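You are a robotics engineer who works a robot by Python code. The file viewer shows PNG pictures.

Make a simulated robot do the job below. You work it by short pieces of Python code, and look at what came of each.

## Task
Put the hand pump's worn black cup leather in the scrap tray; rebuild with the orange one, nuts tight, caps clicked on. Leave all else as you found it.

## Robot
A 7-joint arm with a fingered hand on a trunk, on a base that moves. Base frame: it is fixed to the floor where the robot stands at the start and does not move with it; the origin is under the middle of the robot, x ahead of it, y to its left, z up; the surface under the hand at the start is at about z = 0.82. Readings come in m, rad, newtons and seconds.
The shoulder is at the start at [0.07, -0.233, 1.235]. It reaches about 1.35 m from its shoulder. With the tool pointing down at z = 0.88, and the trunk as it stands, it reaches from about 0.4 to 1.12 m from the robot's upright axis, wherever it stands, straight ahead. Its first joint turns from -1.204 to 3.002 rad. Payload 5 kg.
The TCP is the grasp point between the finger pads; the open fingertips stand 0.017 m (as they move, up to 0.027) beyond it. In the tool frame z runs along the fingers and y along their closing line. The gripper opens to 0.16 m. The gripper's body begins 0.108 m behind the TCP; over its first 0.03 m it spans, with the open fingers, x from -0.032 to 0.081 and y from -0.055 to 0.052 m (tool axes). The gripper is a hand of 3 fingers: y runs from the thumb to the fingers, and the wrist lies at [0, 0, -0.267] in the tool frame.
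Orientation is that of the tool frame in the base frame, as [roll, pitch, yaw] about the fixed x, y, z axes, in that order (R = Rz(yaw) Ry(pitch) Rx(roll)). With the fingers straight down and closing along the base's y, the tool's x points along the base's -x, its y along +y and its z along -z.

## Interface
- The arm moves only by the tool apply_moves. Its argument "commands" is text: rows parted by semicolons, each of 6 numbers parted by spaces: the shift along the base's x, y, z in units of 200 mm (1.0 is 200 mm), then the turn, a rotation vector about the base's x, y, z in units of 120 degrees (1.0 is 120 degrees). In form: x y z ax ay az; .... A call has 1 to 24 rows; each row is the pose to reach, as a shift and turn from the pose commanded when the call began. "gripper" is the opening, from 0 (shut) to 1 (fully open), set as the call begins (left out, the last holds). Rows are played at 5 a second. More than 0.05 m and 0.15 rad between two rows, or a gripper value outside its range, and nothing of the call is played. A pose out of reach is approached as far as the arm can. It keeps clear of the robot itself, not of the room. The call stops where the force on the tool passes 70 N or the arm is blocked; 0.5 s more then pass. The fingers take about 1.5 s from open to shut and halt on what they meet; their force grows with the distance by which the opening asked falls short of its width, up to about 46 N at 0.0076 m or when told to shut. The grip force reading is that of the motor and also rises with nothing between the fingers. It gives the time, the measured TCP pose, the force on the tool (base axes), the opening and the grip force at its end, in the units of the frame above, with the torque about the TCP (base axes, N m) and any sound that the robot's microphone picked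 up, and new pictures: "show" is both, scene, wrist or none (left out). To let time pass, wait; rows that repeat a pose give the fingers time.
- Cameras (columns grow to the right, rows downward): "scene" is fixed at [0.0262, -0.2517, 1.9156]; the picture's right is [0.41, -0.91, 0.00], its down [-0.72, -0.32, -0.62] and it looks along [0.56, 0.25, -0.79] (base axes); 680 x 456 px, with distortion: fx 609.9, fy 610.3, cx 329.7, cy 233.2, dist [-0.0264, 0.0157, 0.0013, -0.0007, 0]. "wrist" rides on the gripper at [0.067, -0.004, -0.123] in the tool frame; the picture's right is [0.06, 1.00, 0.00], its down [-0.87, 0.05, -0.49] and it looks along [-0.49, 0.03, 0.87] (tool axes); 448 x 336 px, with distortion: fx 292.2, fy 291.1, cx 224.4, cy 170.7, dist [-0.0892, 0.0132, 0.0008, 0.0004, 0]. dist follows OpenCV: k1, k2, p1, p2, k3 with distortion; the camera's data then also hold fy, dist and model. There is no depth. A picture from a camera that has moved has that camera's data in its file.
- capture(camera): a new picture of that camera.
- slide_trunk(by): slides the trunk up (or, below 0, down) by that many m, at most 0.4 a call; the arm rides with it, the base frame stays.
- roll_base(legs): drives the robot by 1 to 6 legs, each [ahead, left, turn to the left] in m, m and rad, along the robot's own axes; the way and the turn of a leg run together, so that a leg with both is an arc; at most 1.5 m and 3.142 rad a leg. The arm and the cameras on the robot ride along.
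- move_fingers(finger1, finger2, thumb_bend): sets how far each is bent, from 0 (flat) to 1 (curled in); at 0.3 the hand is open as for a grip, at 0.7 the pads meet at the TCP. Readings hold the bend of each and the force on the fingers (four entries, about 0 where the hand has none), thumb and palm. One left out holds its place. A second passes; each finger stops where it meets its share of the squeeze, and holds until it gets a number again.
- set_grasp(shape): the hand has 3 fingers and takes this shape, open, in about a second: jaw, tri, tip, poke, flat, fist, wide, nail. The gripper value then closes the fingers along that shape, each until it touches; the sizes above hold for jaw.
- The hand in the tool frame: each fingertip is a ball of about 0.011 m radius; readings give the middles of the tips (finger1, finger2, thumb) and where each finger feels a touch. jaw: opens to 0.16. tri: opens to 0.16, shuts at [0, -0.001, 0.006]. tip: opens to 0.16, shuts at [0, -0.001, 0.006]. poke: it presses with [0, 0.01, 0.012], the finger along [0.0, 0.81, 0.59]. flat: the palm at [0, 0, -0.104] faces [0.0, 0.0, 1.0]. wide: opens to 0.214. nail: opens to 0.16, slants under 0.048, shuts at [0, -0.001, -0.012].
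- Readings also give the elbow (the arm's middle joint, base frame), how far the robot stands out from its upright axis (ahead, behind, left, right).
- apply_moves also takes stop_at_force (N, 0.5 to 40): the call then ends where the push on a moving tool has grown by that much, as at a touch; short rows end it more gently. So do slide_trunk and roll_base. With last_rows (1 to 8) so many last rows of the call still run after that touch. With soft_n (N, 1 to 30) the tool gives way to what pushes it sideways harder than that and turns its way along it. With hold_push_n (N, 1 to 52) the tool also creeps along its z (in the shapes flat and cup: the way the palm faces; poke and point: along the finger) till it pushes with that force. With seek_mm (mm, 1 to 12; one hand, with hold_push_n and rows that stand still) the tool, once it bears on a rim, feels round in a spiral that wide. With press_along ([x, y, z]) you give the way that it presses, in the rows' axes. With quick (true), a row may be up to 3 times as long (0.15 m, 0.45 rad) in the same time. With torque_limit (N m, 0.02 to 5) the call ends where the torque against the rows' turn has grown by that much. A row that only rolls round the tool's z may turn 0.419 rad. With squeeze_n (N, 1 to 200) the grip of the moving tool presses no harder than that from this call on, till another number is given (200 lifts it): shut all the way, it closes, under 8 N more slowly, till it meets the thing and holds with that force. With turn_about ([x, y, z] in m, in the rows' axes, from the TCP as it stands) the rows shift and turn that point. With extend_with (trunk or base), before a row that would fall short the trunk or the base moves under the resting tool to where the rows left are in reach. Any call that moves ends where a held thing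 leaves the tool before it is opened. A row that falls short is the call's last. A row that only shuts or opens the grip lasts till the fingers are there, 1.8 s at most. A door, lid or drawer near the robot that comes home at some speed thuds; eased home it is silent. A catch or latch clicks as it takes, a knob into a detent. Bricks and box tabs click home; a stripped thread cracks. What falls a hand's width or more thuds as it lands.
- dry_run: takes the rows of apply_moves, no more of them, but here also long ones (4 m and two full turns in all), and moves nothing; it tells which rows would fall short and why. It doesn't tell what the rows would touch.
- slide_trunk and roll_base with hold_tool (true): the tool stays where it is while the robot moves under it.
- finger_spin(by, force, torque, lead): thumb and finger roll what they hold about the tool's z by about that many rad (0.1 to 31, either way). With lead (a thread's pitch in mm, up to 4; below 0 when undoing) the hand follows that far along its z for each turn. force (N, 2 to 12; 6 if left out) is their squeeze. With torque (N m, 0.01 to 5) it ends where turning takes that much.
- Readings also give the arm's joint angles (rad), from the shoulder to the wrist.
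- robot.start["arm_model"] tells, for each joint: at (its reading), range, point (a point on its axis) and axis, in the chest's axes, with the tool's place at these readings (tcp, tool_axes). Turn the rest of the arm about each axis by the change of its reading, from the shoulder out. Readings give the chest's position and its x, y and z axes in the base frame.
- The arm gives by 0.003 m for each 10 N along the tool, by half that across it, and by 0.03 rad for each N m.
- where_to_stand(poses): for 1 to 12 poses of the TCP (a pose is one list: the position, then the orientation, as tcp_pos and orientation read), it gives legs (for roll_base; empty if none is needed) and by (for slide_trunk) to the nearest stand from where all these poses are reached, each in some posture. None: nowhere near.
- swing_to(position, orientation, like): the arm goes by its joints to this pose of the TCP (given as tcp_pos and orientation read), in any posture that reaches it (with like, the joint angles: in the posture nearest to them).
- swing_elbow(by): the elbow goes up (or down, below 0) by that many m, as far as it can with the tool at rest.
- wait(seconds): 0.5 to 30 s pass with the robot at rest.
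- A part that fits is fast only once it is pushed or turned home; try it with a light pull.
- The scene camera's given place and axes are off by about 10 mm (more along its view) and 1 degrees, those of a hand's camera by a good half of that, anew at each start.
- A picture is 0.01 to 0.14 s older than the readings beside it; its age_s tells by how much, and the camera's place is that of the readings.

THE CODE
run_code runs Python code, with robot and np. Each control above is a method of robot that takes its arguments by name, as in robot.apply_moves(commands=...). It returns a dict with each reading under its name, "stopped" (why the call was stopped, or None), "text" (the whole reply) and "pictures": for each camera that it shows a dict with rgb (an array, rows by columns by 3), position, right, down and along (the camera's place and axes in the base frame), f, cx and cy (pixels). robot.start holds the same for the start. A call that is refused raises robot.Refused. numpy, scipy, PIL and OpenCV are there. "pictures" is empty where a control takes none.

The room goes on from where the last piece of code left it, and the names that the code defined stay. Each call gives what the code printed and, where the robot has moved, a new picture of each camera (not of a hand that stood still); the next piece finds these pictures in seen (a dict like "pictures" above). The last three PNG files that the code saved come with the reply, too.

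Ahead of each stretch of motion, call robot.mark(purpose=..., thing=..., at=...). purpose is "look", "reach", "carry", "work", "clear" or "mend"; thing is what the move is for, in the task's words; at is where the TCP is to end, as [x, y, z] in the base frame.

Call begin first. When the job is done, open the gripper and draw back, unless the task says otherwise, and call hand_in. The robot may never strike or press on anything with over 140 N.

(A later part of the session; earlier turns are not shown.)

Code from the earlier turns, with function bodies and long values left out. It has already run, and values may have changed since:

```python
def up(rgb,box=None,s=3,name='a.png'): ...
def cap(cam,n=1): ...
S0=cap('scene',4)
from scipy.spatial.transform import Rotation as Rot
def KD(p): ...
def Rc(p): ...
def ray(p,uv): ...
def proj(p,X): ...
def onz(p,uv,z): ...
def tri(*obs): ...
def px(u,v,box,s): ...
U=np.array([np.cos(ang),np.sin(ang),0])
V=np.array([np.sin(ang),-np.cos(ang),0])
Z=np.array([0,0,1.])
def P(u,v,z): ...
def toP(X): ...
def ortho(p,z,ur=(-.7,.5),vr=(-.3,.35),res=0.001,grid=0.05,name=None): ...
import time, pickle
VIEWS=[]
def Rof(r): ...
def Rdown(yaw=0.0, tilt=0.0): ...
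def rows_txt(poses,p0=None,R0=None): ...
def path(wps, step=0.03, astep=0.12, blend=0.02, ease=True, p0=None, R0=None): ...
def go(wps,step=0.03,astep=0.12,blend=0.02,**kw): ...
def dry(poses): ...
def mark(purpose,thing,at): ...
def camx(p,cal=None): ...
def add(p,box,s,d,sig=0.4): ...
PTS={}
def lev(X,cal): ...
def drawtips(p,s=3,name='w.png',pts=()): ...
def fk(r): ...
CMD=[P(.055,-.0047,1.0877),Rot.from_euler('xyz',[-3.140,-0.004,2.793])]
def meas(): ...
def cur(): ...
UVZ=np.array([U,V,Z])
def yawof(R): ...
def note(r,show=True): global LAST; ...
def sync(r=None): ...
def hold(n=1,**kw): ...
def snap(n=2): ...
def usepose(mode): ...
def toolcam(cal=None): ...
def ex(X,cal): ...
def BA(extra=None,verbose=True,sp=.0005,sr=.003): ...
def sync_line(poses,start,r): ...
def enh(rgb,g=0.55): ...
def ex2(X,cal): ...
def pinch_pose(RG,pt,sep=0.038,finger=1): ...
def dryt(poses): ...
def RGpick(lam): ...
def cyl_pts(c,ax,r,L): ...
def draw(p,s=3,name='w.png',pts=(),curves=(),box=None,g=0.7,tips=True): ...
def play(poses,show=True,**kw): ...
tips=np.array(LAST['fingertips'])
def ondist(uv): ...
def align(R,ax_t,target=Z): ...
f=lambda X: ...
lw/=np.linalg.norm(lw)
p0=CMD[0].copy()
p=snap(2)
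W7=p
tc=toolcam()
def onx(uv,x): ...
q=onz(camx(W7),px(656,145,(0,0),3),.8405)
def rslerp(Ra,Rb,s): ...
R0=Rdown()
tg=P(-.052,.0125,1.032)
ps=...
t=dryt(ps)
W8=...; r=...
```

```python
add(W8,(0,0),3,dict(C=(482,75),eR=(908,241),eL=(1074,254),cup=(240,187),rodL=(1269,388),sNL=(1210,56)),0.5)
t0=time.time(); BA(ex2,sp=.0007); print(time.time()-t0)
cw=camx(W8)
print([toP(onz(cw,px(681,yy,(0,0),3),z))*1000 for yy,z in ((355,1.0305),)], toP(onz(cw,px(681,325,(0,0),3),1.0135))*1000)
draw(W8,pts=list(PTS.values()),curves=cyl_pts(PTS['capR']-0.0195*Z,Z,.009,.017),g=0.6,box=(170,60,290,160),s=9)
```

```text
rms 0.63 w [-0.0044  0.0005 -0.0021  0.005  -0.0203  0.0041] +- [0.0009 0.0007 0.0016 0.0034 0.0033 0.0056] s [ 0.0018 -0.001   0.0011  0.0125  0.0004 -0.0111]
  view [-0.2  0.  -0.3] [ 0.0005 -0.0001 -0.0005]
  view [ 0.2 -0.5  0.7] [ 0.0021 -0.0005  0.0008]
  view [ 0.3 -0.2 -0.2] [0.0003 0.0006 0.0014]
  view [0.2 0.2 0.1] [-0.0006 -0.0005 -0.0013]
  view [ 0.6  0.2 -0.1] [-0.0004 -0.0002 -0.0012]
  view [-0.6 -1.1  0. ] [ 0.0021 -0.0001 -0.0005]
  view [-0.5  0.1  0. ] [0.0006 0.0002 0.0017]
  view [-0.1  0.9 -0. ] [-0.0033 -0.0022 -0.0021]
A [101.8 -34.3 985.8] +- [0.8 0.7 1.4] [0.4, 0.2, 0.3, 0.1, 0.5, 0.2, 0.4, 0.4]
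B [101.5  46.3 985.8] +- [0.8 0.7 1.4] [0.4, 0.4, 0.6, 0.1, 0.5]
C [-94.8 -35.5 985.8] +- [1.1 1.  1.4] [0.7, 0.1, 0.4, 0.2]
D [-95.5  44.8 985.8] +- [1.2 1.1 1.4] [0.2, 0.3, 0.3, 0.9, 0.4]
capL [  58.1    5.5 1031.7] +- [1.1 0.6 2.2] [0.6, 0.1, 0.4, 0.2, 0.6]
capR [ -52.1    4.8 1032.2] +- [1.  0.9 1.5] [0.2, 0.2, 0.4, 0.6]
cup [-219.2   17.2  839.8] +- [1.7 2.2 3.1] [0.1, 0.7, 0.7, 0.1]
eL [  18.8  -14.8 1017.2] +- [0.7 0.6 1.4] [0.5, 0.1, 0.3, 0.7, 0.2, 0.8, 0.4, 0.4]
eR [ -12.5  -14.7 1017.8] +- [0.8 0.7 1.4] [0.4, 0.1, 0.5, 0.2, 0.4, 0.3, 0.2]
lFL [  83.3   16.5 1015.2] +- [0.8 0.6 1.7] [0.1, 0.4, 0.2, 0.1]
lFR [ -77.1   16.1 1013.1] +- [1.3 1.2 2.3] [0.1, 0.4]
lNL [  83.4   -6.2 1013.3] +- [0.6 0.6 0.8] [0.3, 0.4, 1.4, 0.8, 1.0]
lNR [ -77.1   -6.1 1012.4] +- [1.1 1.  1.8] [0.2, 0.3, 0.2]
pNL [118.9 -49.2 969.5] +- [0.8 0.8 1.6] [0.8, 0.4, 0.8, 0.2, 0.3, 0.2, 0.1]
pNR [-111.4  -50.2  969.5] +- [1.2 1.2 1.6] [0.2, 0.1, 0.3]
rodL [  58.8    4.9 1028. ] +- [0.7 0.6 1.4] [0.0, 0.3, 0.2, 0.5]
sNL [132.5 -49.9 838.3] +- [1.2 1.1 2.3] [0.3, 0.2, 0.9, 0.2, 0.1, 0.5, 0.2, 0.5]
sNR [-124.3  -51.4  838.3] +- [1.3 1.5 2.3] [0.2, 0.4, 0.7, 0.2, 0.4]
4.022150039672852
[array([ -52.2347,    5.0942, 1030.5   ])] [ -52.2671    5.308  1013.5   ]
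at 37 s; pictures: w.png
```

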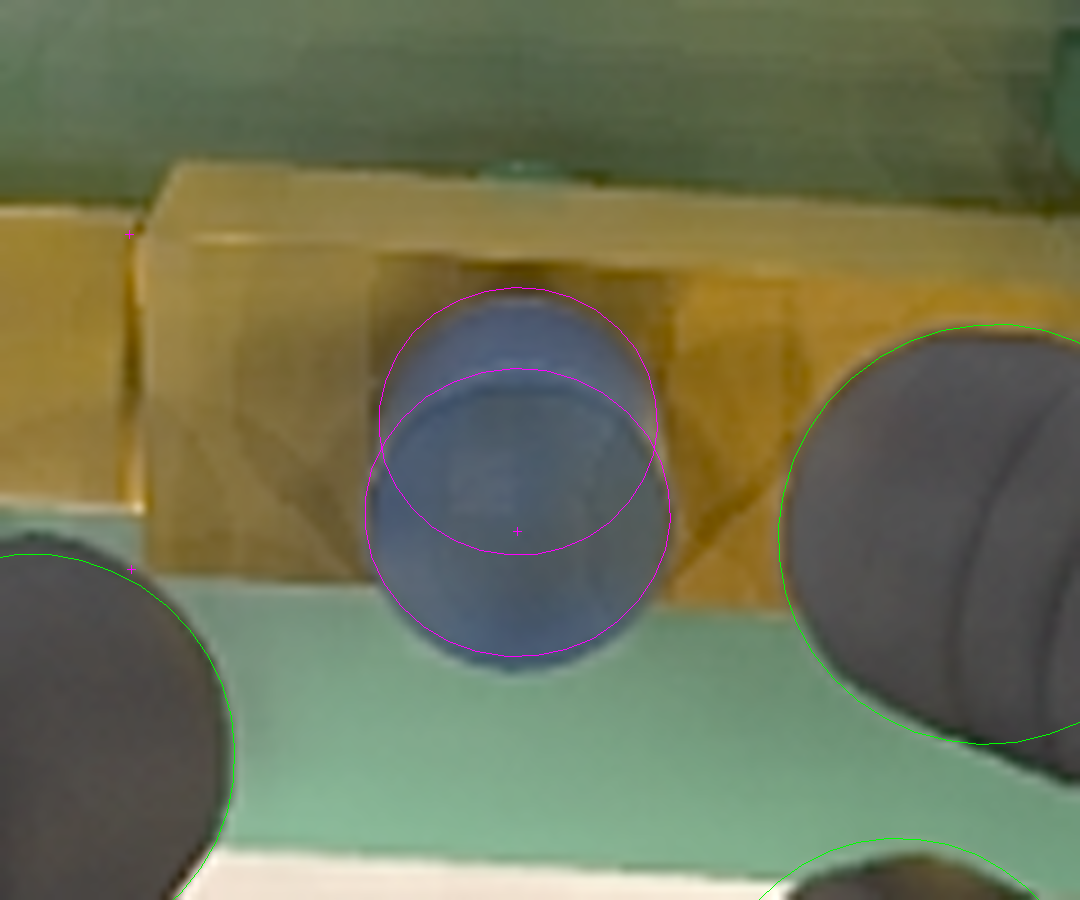

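```python
r=go([(P(-.0532,.0121,1.040),None),(P(-.0532,.0121,1.0308),None)],step=0.005,blend=0.003,stop_at_force=2.5,squeeze_n=12)
r=note(robot.move_fingers(finger1=0.72,thumb_bend=0.72)); print(r['fingertips'],r['bend'])
p=snap(2); p['tcp'],p['R']=p['cmd']; VIEWS.pop()
draw(p,curves=cyl_pts(P(-.0522,.0046,1.0127),Z,.009,.017),g=0.6,box=(140,60,320,200),s=6)
```

```text
t=39.3 P [ -54.4   12.  1028.8] cmd [ -53.2   12.1 1030.8] yaw 0.1 dR [-0.006 -0.001  0.002] F [ 0.2 -0.1 -0.1] T [-0.03  0.01 -0.02] op 0.0269 ff 0.0 [0.0, 0.1, 0.1, 0.0, 0.0, 0.0] | stop: None
    ["joints allow a turn about the tool's z of: [1.047, -5.061]"]
t=40.6 P [ -54.9   12.  1029.3] cmd [ -53.2   12.1 1030.8] yaw 0.1 dR [-0.006 -0.001  0.002] F [-2.1 -1.1  0.7] T [0.01 0.02 0.02] op 0.02 ff 7.7 [6.3, 0.0, 0.1, 0.0, 9.1, 0.1] | stop: None
    ['mean force: [-0.15, -0.26, 0.25]', 'touch: [[0.0093, 0.0133, 0.0058], -, [0.0023, -0.0028, 0.0049]]']
[[0.016, 0.0189, 0.0063], [-0.0158, 0.024, 0.0073], [0.0003, -0.0126, 0.0051]] [0.65, 0.63, 0.7]
   cam-tcp [ -55.5   12.5 1031.3]
at 41 s; pictures: scene, wrist, w.png
```

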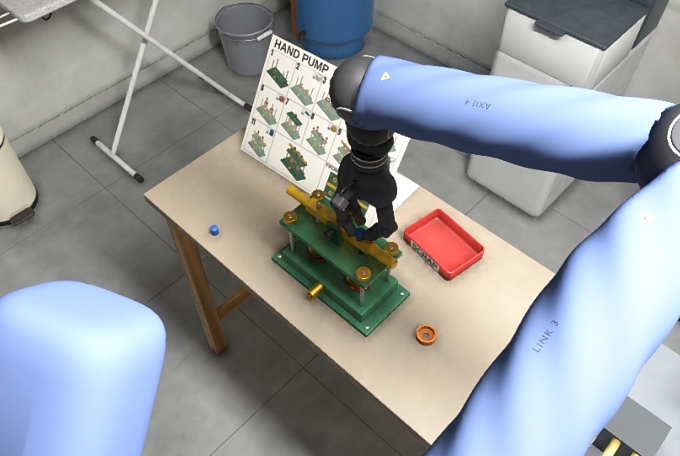

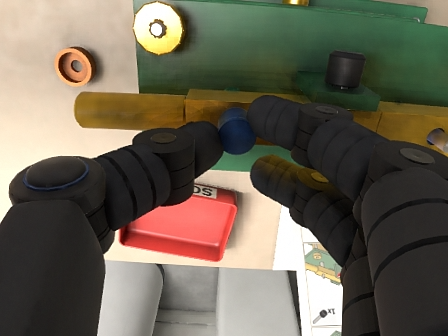

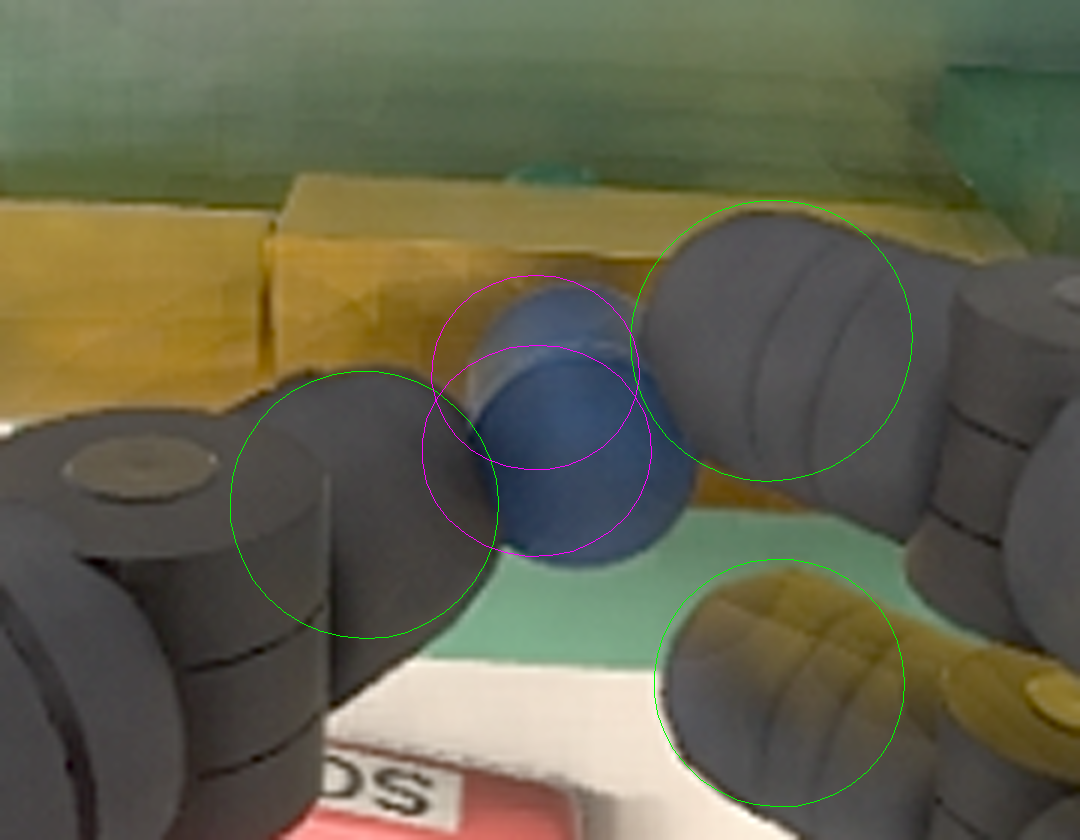

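```python
p0=CMD[0].copy()
mark('work','right blue cap',p0+0.025*Z)
r=go([(p0-.0015*U+.002*Z,None),(p0-.0015*U+.008*Z,None)],step=0.002,blend=0,stop_at_force=18); print(r['fingertips'])
p=snap(2); p['tcp'],p['R']=p['cmd']; VIEWS.pop()
draw(p,curves=cyl_pts(P(-.0522,.0046,1.0127),Z,.009,.017),g=0.6,box=(140,60,320,200),s=6)
```

```text
t=42.2 P [ -55.9   12.2 1037.1] cmd [ -54.7   12.1 1038.8] yaw 0.1 dR [-0.007 -0.001  0.002] F [-2.8 -1.1 -4. ] T [-0.03 -0.05  0.02] op 0.0194 ff 6.7 [6.3, 0.0, 0.1, 0.0, 7.0, 0.1] | stop: None
    ['touch: [[0.0095, 0.0152, 0.0084], -, [0.0026, -0.0005, 0.0075]]', "joints allow a turn about the tool's z of: [1.222, -5.061]"]
[[0.0151, 0.022, 0.0071], [-0.0158, 0.024, 0.0073], [-0.0005, -0.0093, 0.0035]]
   cam-tcp [ -55.2   13.8 1040. ]
at 42 s; pictures: scene, wrist, w.png
```

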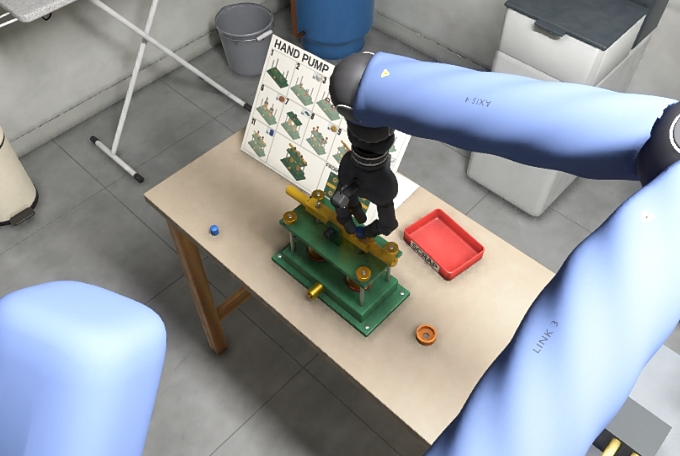

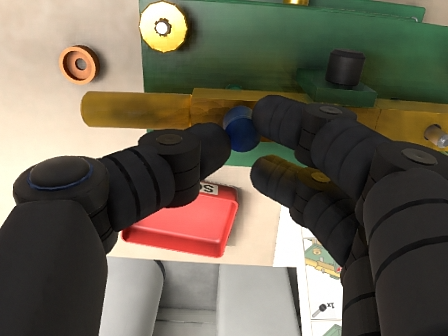

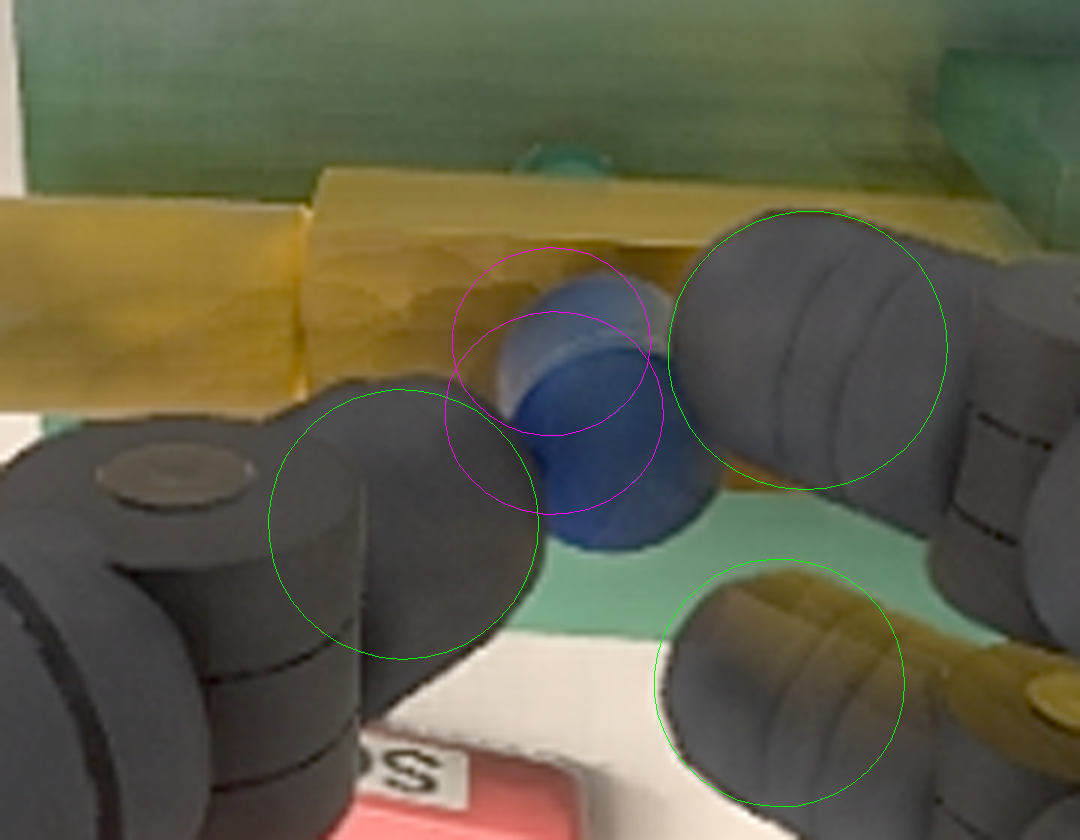

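```python
capc=P(-.0522,.0046,0)
def vpinch(pt,yawG,finger=1,sep=.0365,cy=.0015):
    a=np.arcsin(.015/sep)*(1 if finger==1 else -1)
    R=Rdown(yawG-a); ct=np.array([.0075*(1 if finger==1 else -1),cy,.0055])
    return np.array(pt)-R.apply(ct),R
tg=vpinch(capc+1.0215*Z,np.pi/2)
mark('mend','right blue cap',tg[0])
r=play([(CMD[0]+.002*U-.002*Z,CMD[1])],gripper=0.19)
r=go([(P(-.050,.011,1.048),None),vpinch(capc+1.048*Z,np.pi/2)],step=.02,astep=.14,blend=.003)
r=note(robot.move_fingers(finger2=0.35)); print(r['fingertips'])
W9=snap(3); W9['tcp'],W9['R']=W9['cmd']
draw(W9,pts=list(PTS.values()),curves=cyl_pts(capc+1.0127*Z,Z,.009,.017),g=0.8)
```

```text
t=42.9 P [ -52.4   11.4 1037.1] cmd [ -52.7   12.1 1036.8] yaw 0.2 dR [-0.006  0.001  0.003] F [-0.8 -0.7  1.3] T [-0.01  0.   -0.02] op 0.0142 ff 0.1 [0.0, 0.0, 0.0, 0.1, 1.3, 0.1] | stop: None
    ['touch: [-, -, [0.0019, -0.0034, 0.0087]]', "joints allow a turn about the tool's z of: [1.222, -5.061]"]
t=45.6 P [ -46.5    9.7 1053.9] cmd [ -46.     9.  1053.5] yaw 66.1 dR [0.004 0.002 0.006] F [ 0.2 -0.2  0.9] T [-0.   -0.01  0.02] op 0.0291 ff 0.0 [0.0, 0.0, 0.0, 0.0, 0.0, 0.0] | stop: None
    ["joints allow a turn about the tool's z of: [2.269, -3.84]"]
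t=46.8 P [ -46.4    9.8 1053.8] cmd [ -46.     9.  1053.5] yaw 65.9 dR [0.002 0.002 0.003] F [-0.1 -0.7  0.6] T [-0.   -0.01  0.02] op 0.0405 ff 0.1 [0.0, 0.0, 0.0, 0.0, 0.1, 0.1] | stop: None
    ['mean force: [-0.2, -0.01, -0.04]']
[[0.0149, 0.0259, 0.0073], [-0.0148, 0.0541, 0.0106], [-0.0002, -0.0266, 0.0049]]
   cam-tcp [ -45.2   10.1 1055.1]
at 47 s; pictures: scene, wrist, w.png
```

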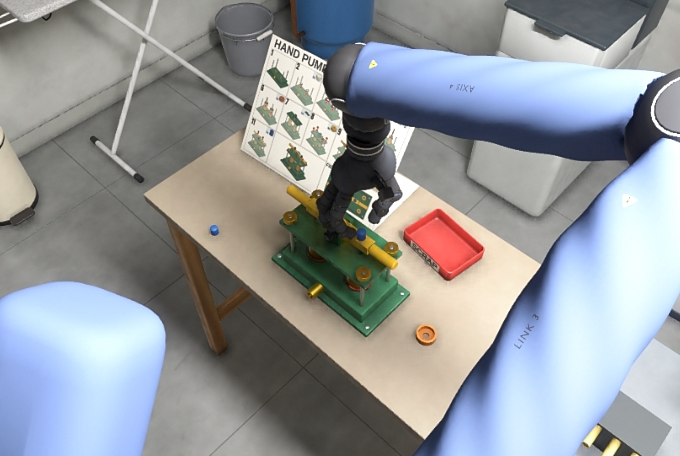

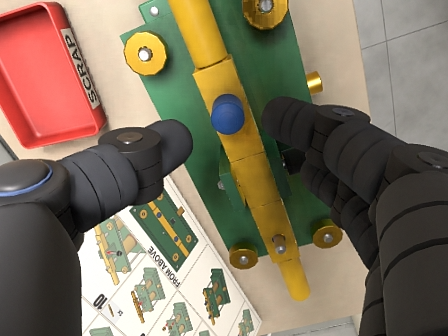

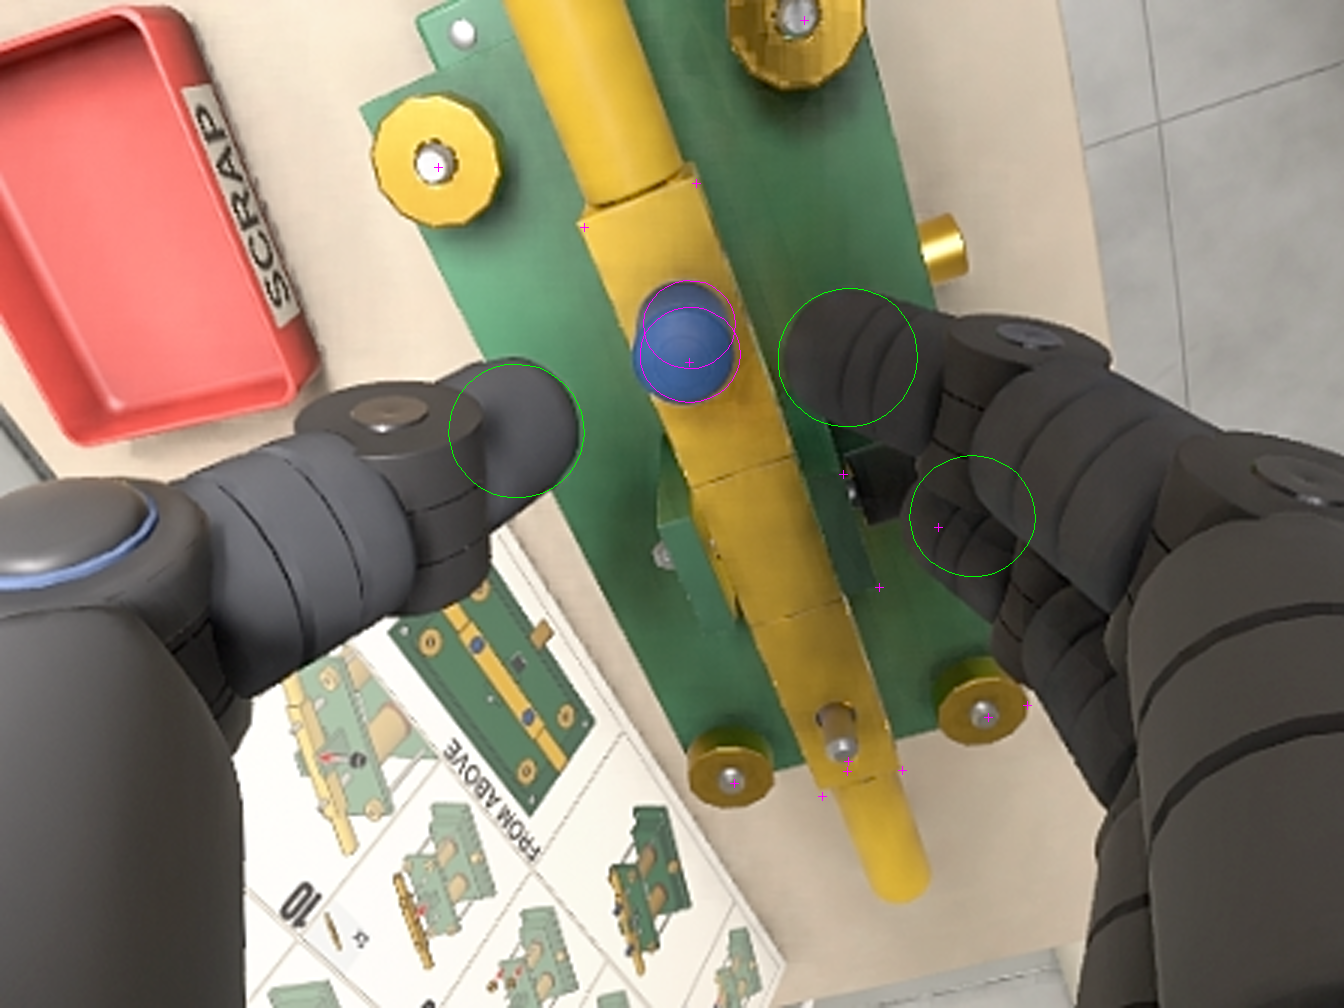

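```python
add(W9,(0,0),3,dict(D=(433,163),C=(797,15),A=(984,713),B=(731,780),sFR=(462,31)),0.5)
add(S0,(265,175),7,dict(sFR=(960,830)),0.5)
BA(ex2,sp=.0007,verbose=False); print((UVZ@W9['d'][:3]*1000).round(1),(UVZ@W9['d'][3:]).round(4))
cw=camx(W9); cc=onz(cw,px(683,353,(0,0),3),1.031); print(toP(cc)*1000)
capc=cc*[1,1,0]-W9['d'][:3]*[1,1,0]
r=go([vpinch(capc+1.036*Z,np.pi/2)],step=.005,stop_at_force=2.5); print(r['fingertips'])
if r['fingertips'][1][1]>0.072 and not r['stopped']:
    r=go([vpinch(capc+1.0215*Z,np.pi/2)],step=.004,stop_at_force=2.5)
p=snap(2); p['tcp'],p['R']=p['cmd']; VIEWS.pop()
draw(p,curves=cyl_pts(capc+1.0127*Z,Z,.009,.017),g=0.6,box=(140,60,320,200),s=6)
```

```text
rms 0.62 w [-0.0046  0.0004 -0.0016  0.0049 -0.0209  0.0032] +- [0.0008 0.0006 0.0015 0.0029 0.0029 0.0048] s [ 0.0001 -0.0008  0.0028  0.0108 -0.0002 -0.0106]
[ 0.5 -0.3  0.3] [ 0.0009  0.0011 -0.0005]
[ -52.8481    5.2277 1031.    ]
t=48.3 P [ -46.2    9.4 1041. ] cmd [ -47.1   10.  1041.5] yaw 65.9 dR [0.002 0.002 0.003] F [-0.3  0.7  0.1] T [ 0.   -0.02  0.02] op 0.0405 ff 0.0 [0.0, 0.0, 0.0, 0.1, 0.0, 0.1] | stop: None
    ["joints allow a turn about the tool's z of: [2.269, -3.84]"]
[[0.0149, 0.0259, 0.0073], [-0.0154, 0.0797, 0.0058], [-0.0002, -0.0266, 0.0049]]
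t=50.2 P [ -46.6   10.  1026.3] cmd [ -47.1   10.  1027. ] yaw 65.9 dR [0.002 0.002 0.003] F [-0.5 -0.8 -0.7] T [-0.    0.02  0.02] op 0.0405 ff 0.0 [0.1, 0.0, 0.0, 0.0, 0.1, 0.0] | stop: None
    ["joints allow a turn about the tool's z of: [2.269, -3.84]"]
   cam-tcp [ -45.8   11.1 1029. ]
at 50 s; pictures: scene, wrist, w.png
```

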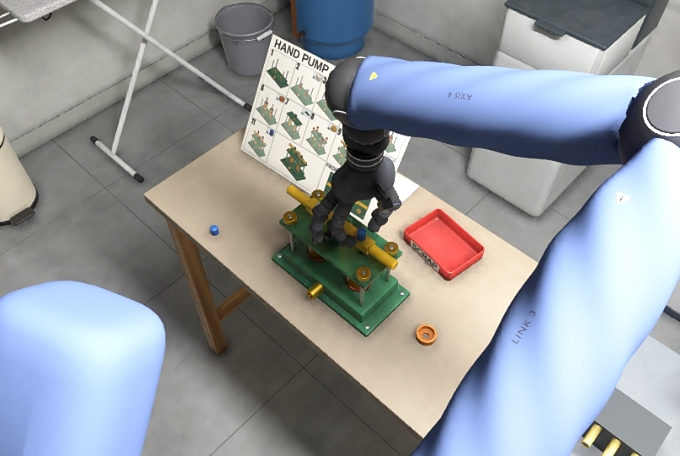

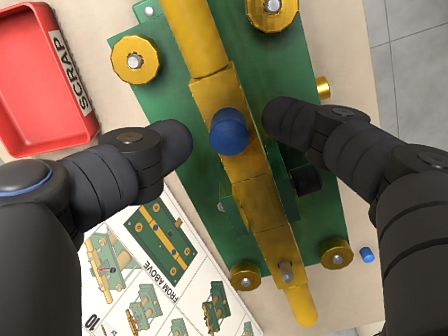

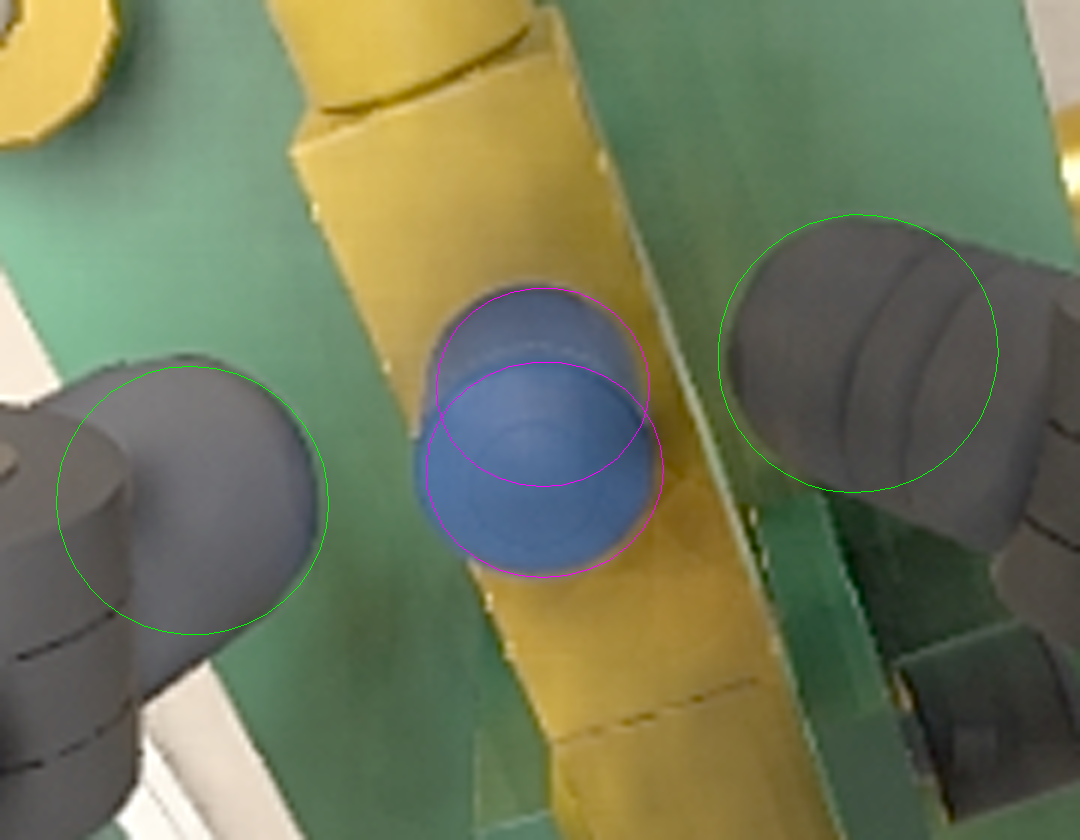

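```python
r=play([cur()],squeeze_n=22,show=False)
r=note(robot.move_fingers(finger1=0.73,thumb_bend=0.705)); print(r['fingertips'],r['bend'])
p=snap(2); p['tcp'],p['R']=p['cmd']; VIEWS.pop()
draw(p,curves=cyl_pts(capc+1.0127*Z,Z,.009,.017),g=0.6,box=(140,60,320,200),s=6)
```

```text
t=51.7 P [ -47.7   10.1 1028.4] cmd [ -47.1   10.  1027. ] yaw 65.9 dR [0.005 0.001 0.003] F [-1.5  1.9 -0.3] T [ 0.08 -0.03  0.03] op 0.0175 ff 14.9 [12.7, 0.0, 0.0, 0.1, 16.5, 0.0] | stop: None
    ['mean force: [0.17, -0.75, 0.29]', 'touch: [[0.0093, 0.0138, 0.0054], -, [0.0019, -0.003, 0.0046]]']
[[0.015, 0.0179, 0.0063], [-0.0154, 0.0797, 0.0058], [-0.0005, -0.0096, 0.0056]] [0.66, 0.35, 0.7]
   cam-tcp [ -46.1   12.  1028.4]
at 52 s; pictures: scene, wrist, w.png
```

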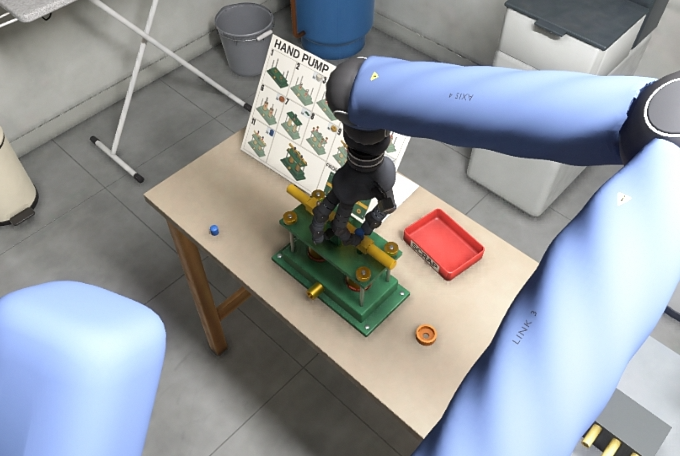

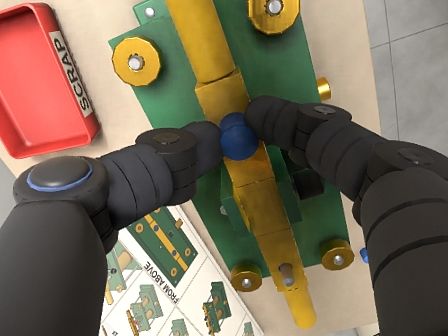

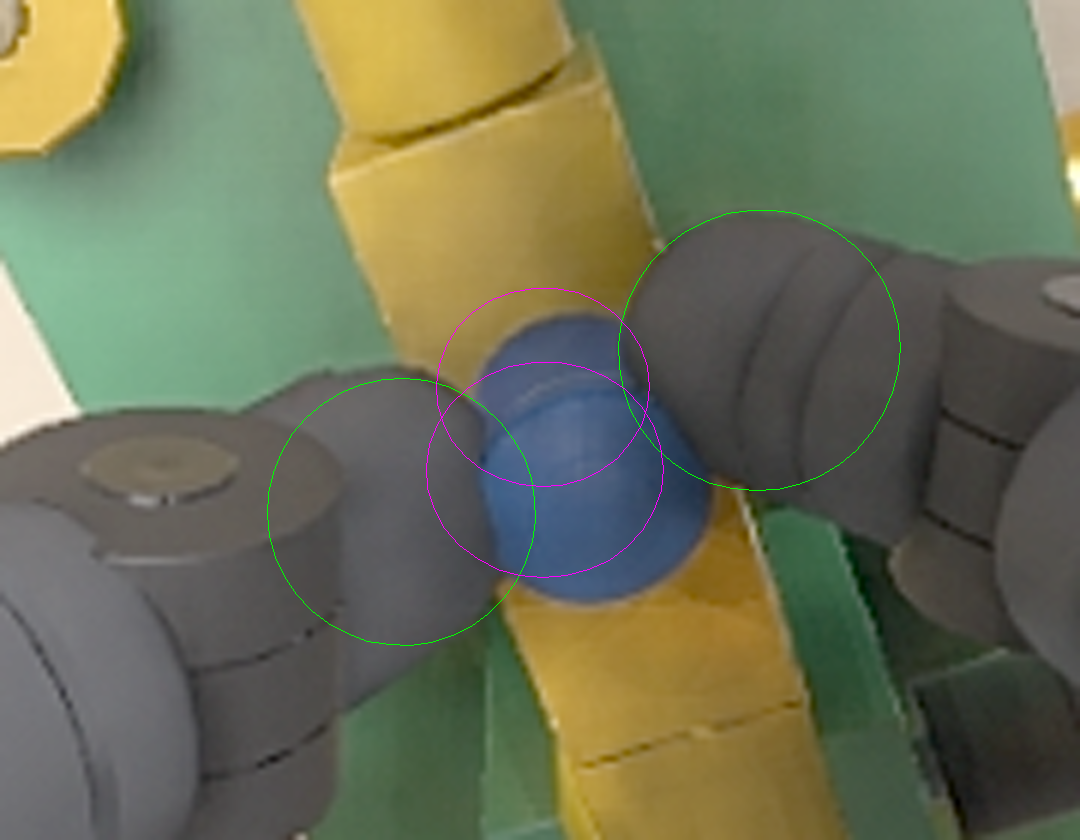

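```python
p0=CMD[0].copy()
mark('work','right blue cap',p0+0.03*Z)
r=go([(p0+.001*U+.001*V+.003*Z,None),(p0+.001*U+.001*V+.011*Z,None)],step=0.002,blend=0,stop_at_force=20); print(r['fingertips'])
p=snap(2); p['tcp'],p['R']=p['cmd']; VIEWS.pop()
draw(p,curves=cyl_pts(capc+1.0127*Z,Z,.009,.017),g=0.6,box=(140,60,320,200),s=6)
up(cap('scene',2)['rgb'],(300,170,420,290),8,'s.png')
```

```text
t=53.4 P [ -47.1   11.1 1039.3] cmd [ -46.1   11.  1038. ] yaw 65.9 dR [0.002 0.002 0.003] F [-1.4  0.9  0.6] T [0.04 0.01 0.02] op 0.0169 ff 13.0 [12.7, 0.0, 0.1, 0.0, 13.4, 0.1] | stop: None
    ['touch: [[0.0094, 0.0159, 0.0053], -, [0.0005, 0.0022, 0.0037]]', "joints allow a turn about the tool's z of: [2.269, -3.84]", 'heard: pop']
[[0.0152, 0.0207, 0.0072], [-0.0154, 0.0797, 0.0058], [-0.0002, -0.0073, 0.0022]]
   cam-tcp [ -45.2   13.1 1038.9]
at 53 s; pictures: scene, wrist, w.png, s.png
```

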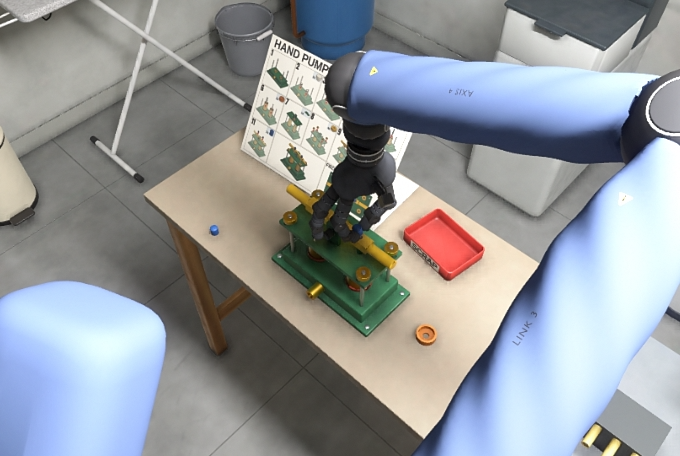

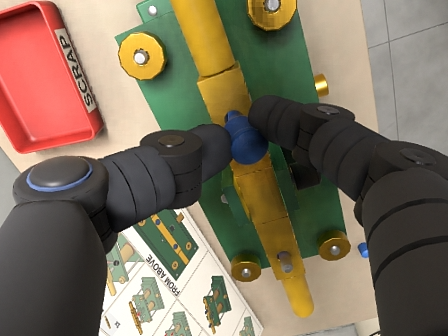

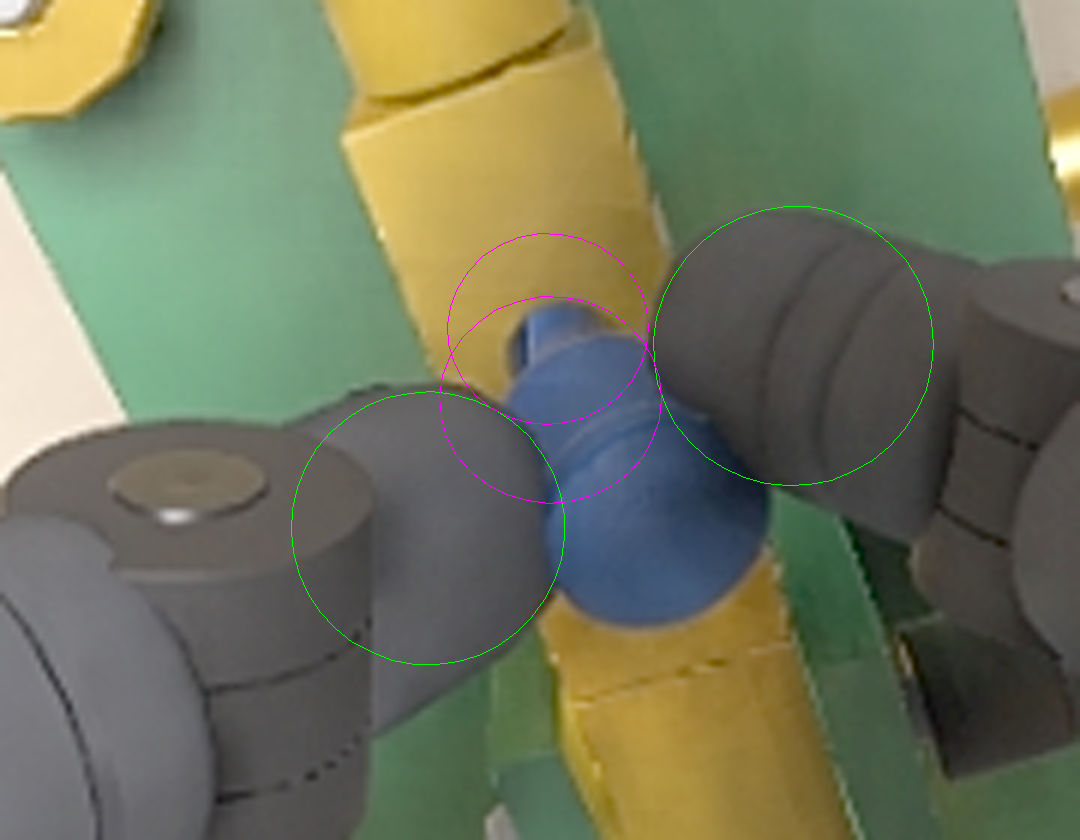

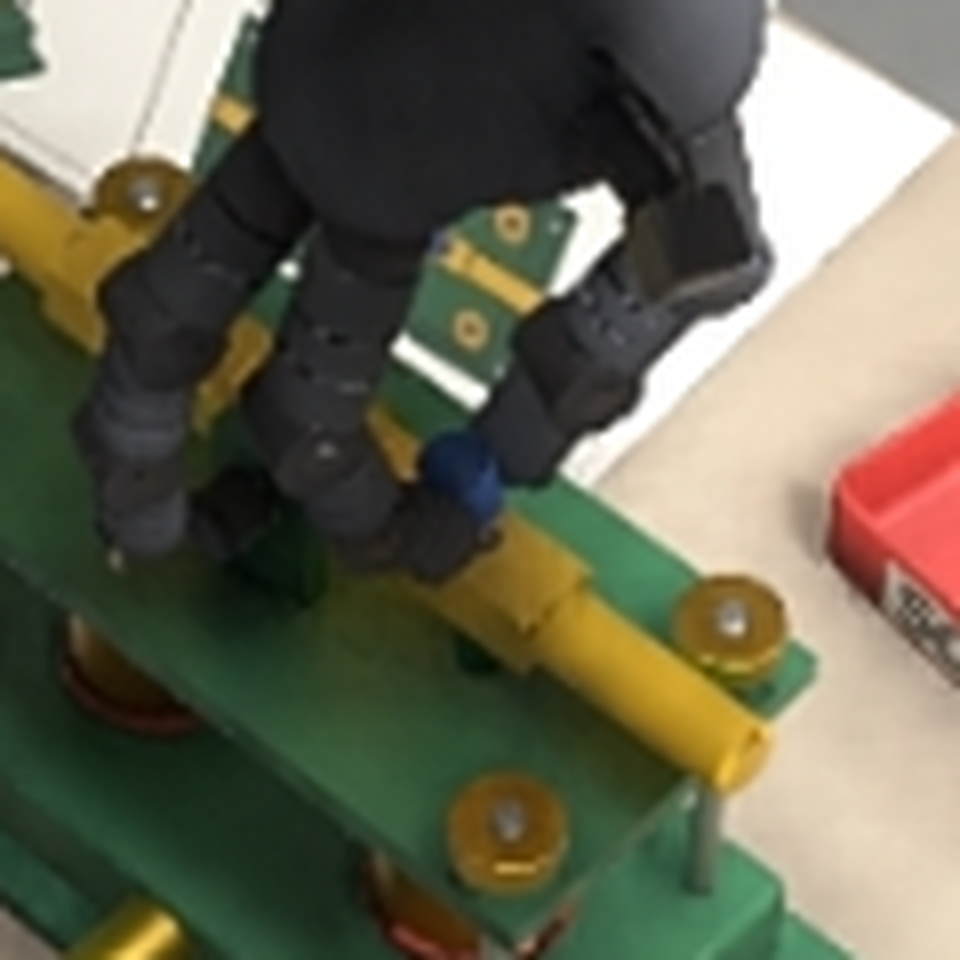

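```python
r=play([cur()],squeeze_n=8); print(r['fingertips'],r['bend'])
if r['finger_force']>9:
    r=note(robot.move_fingers(thumb_bend=0.69)); print(r['fingertips'],r['bend'])
p=snap(2); p['tcp'],p['R']=p['cmd']; VIEWS.pop()
draw(p,g=0.6,box=(140,60,320,200),s=6)
```

```text
t=54.1 P [ -46.9   11.  1038.8] cmd [ -46.1   11.  1038. ] yaw 65.9 dR [0.002 0.002 0.003] F [ 0.8 -0.6 -0.1] T [0.04 0.02 0.02] op 0.02 ff 2.1 [2.1, 0.0, 0.1, 0.0, 1.8, 0.1] | stop: None
    ['mean force: [0.16, -0.32, 0.62]', 'touch: [[0.0086, 0.0075, 0.0076], -, [0.0023, -0.0081, 0.0043]]', "joints allow a turn about the tool's z of: [2.269, -3.84]"]
[[0.0147, 0.0137, 0.0062], [-0.0154, 0.0797, 0.0058], [-0.0004, -0.0182, 0.0062]] [0.69, 0.35, 0.69]
   cam-tcp [ -45.1   13.1 1038.3]
at 54 s; pictures: scene, wrist, w.png
```

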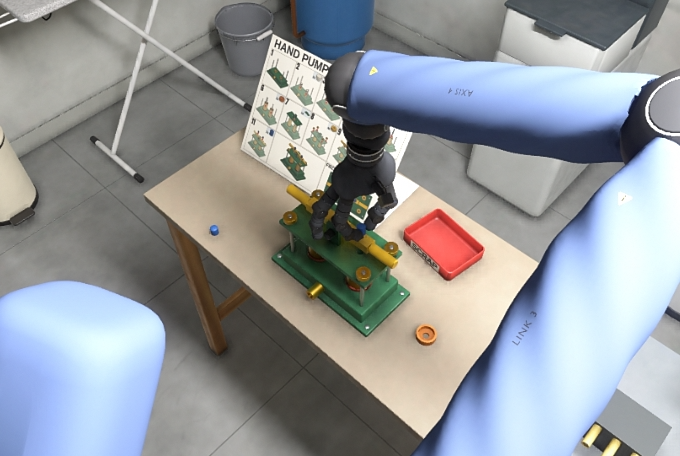

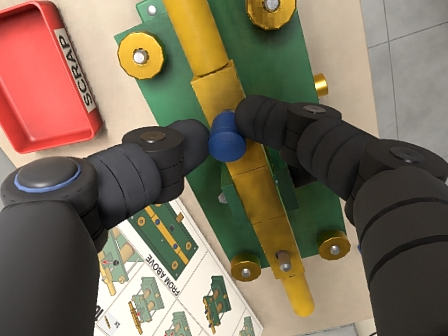

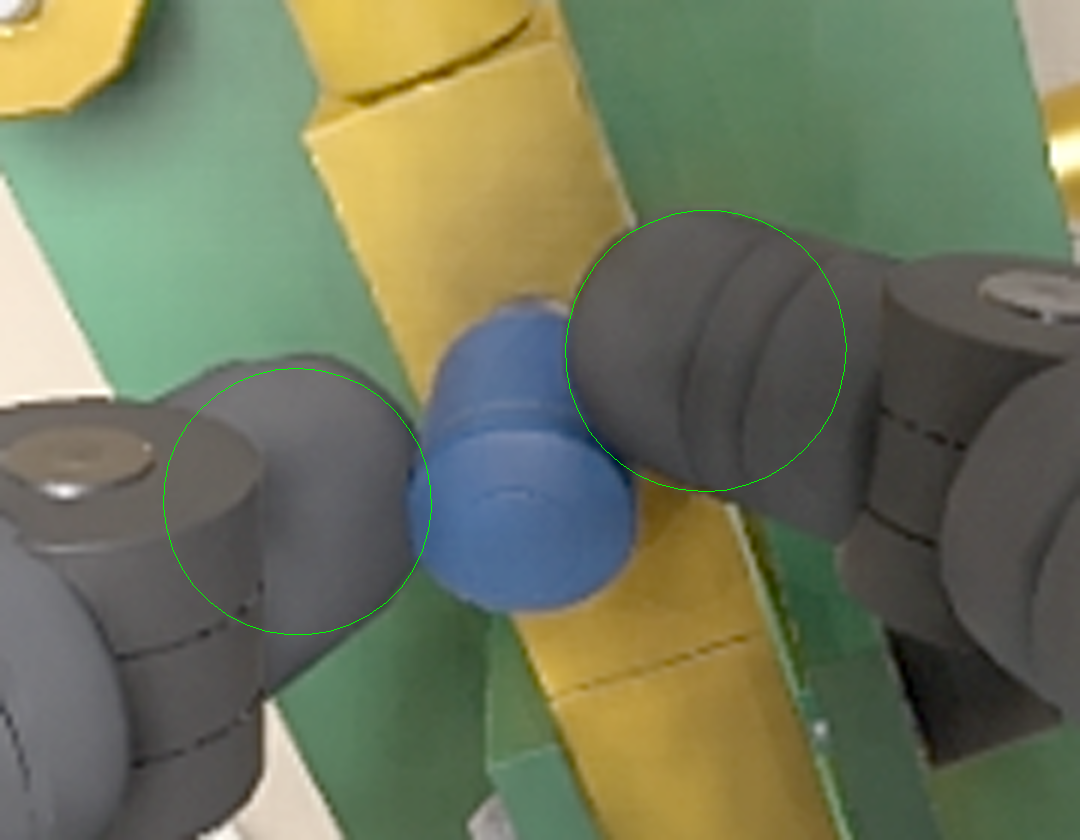

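```python
mark('carry','right blue cap',P(.22,-.1,.837))
r=go([(CMD[0]+.022*Z,None)],step=0.006); print(r['fingertips'])
p=snap(3); p['tcp'],p['R']=p['cmd']; VIEWS.pop()
draw(p,g=0.8,box=(180,90,280,180),s=11)
up(cap('scene',2)['rgb'],(300,170,420,290),8,'s.png')
```

```text
t=55.6 P [ -46.7    9.7 1059.9] cmd [ -46.1   11.  1060. ] yaw 65.9 dR [0.002 0.002 0.003] F [ 0.1 -0.6 -0.1] T [-0.02 -0.02  0.  ] op 0.0159 ff 8.1 [7.7, 0.0, 0.0, 0.0, 8.0, 0.1] | stop: None
    ['touch: [[0.0092, 0.0103, 0.0054], -, [0.0009, -0.0033, 0.0051]]', "joints allow a turn about the tool's z of: [2.269, -3.84]"]
[[0.0146, 0.0156, 0.0058], [-0.0154, 0.0797, 0.0058], [0.0005, -0.0118, 0.0048]]
   cam-tcp [ -45.2   12.2 1061.9]
at 56 s; pictures: scene, wrist, w.png, s.png
```

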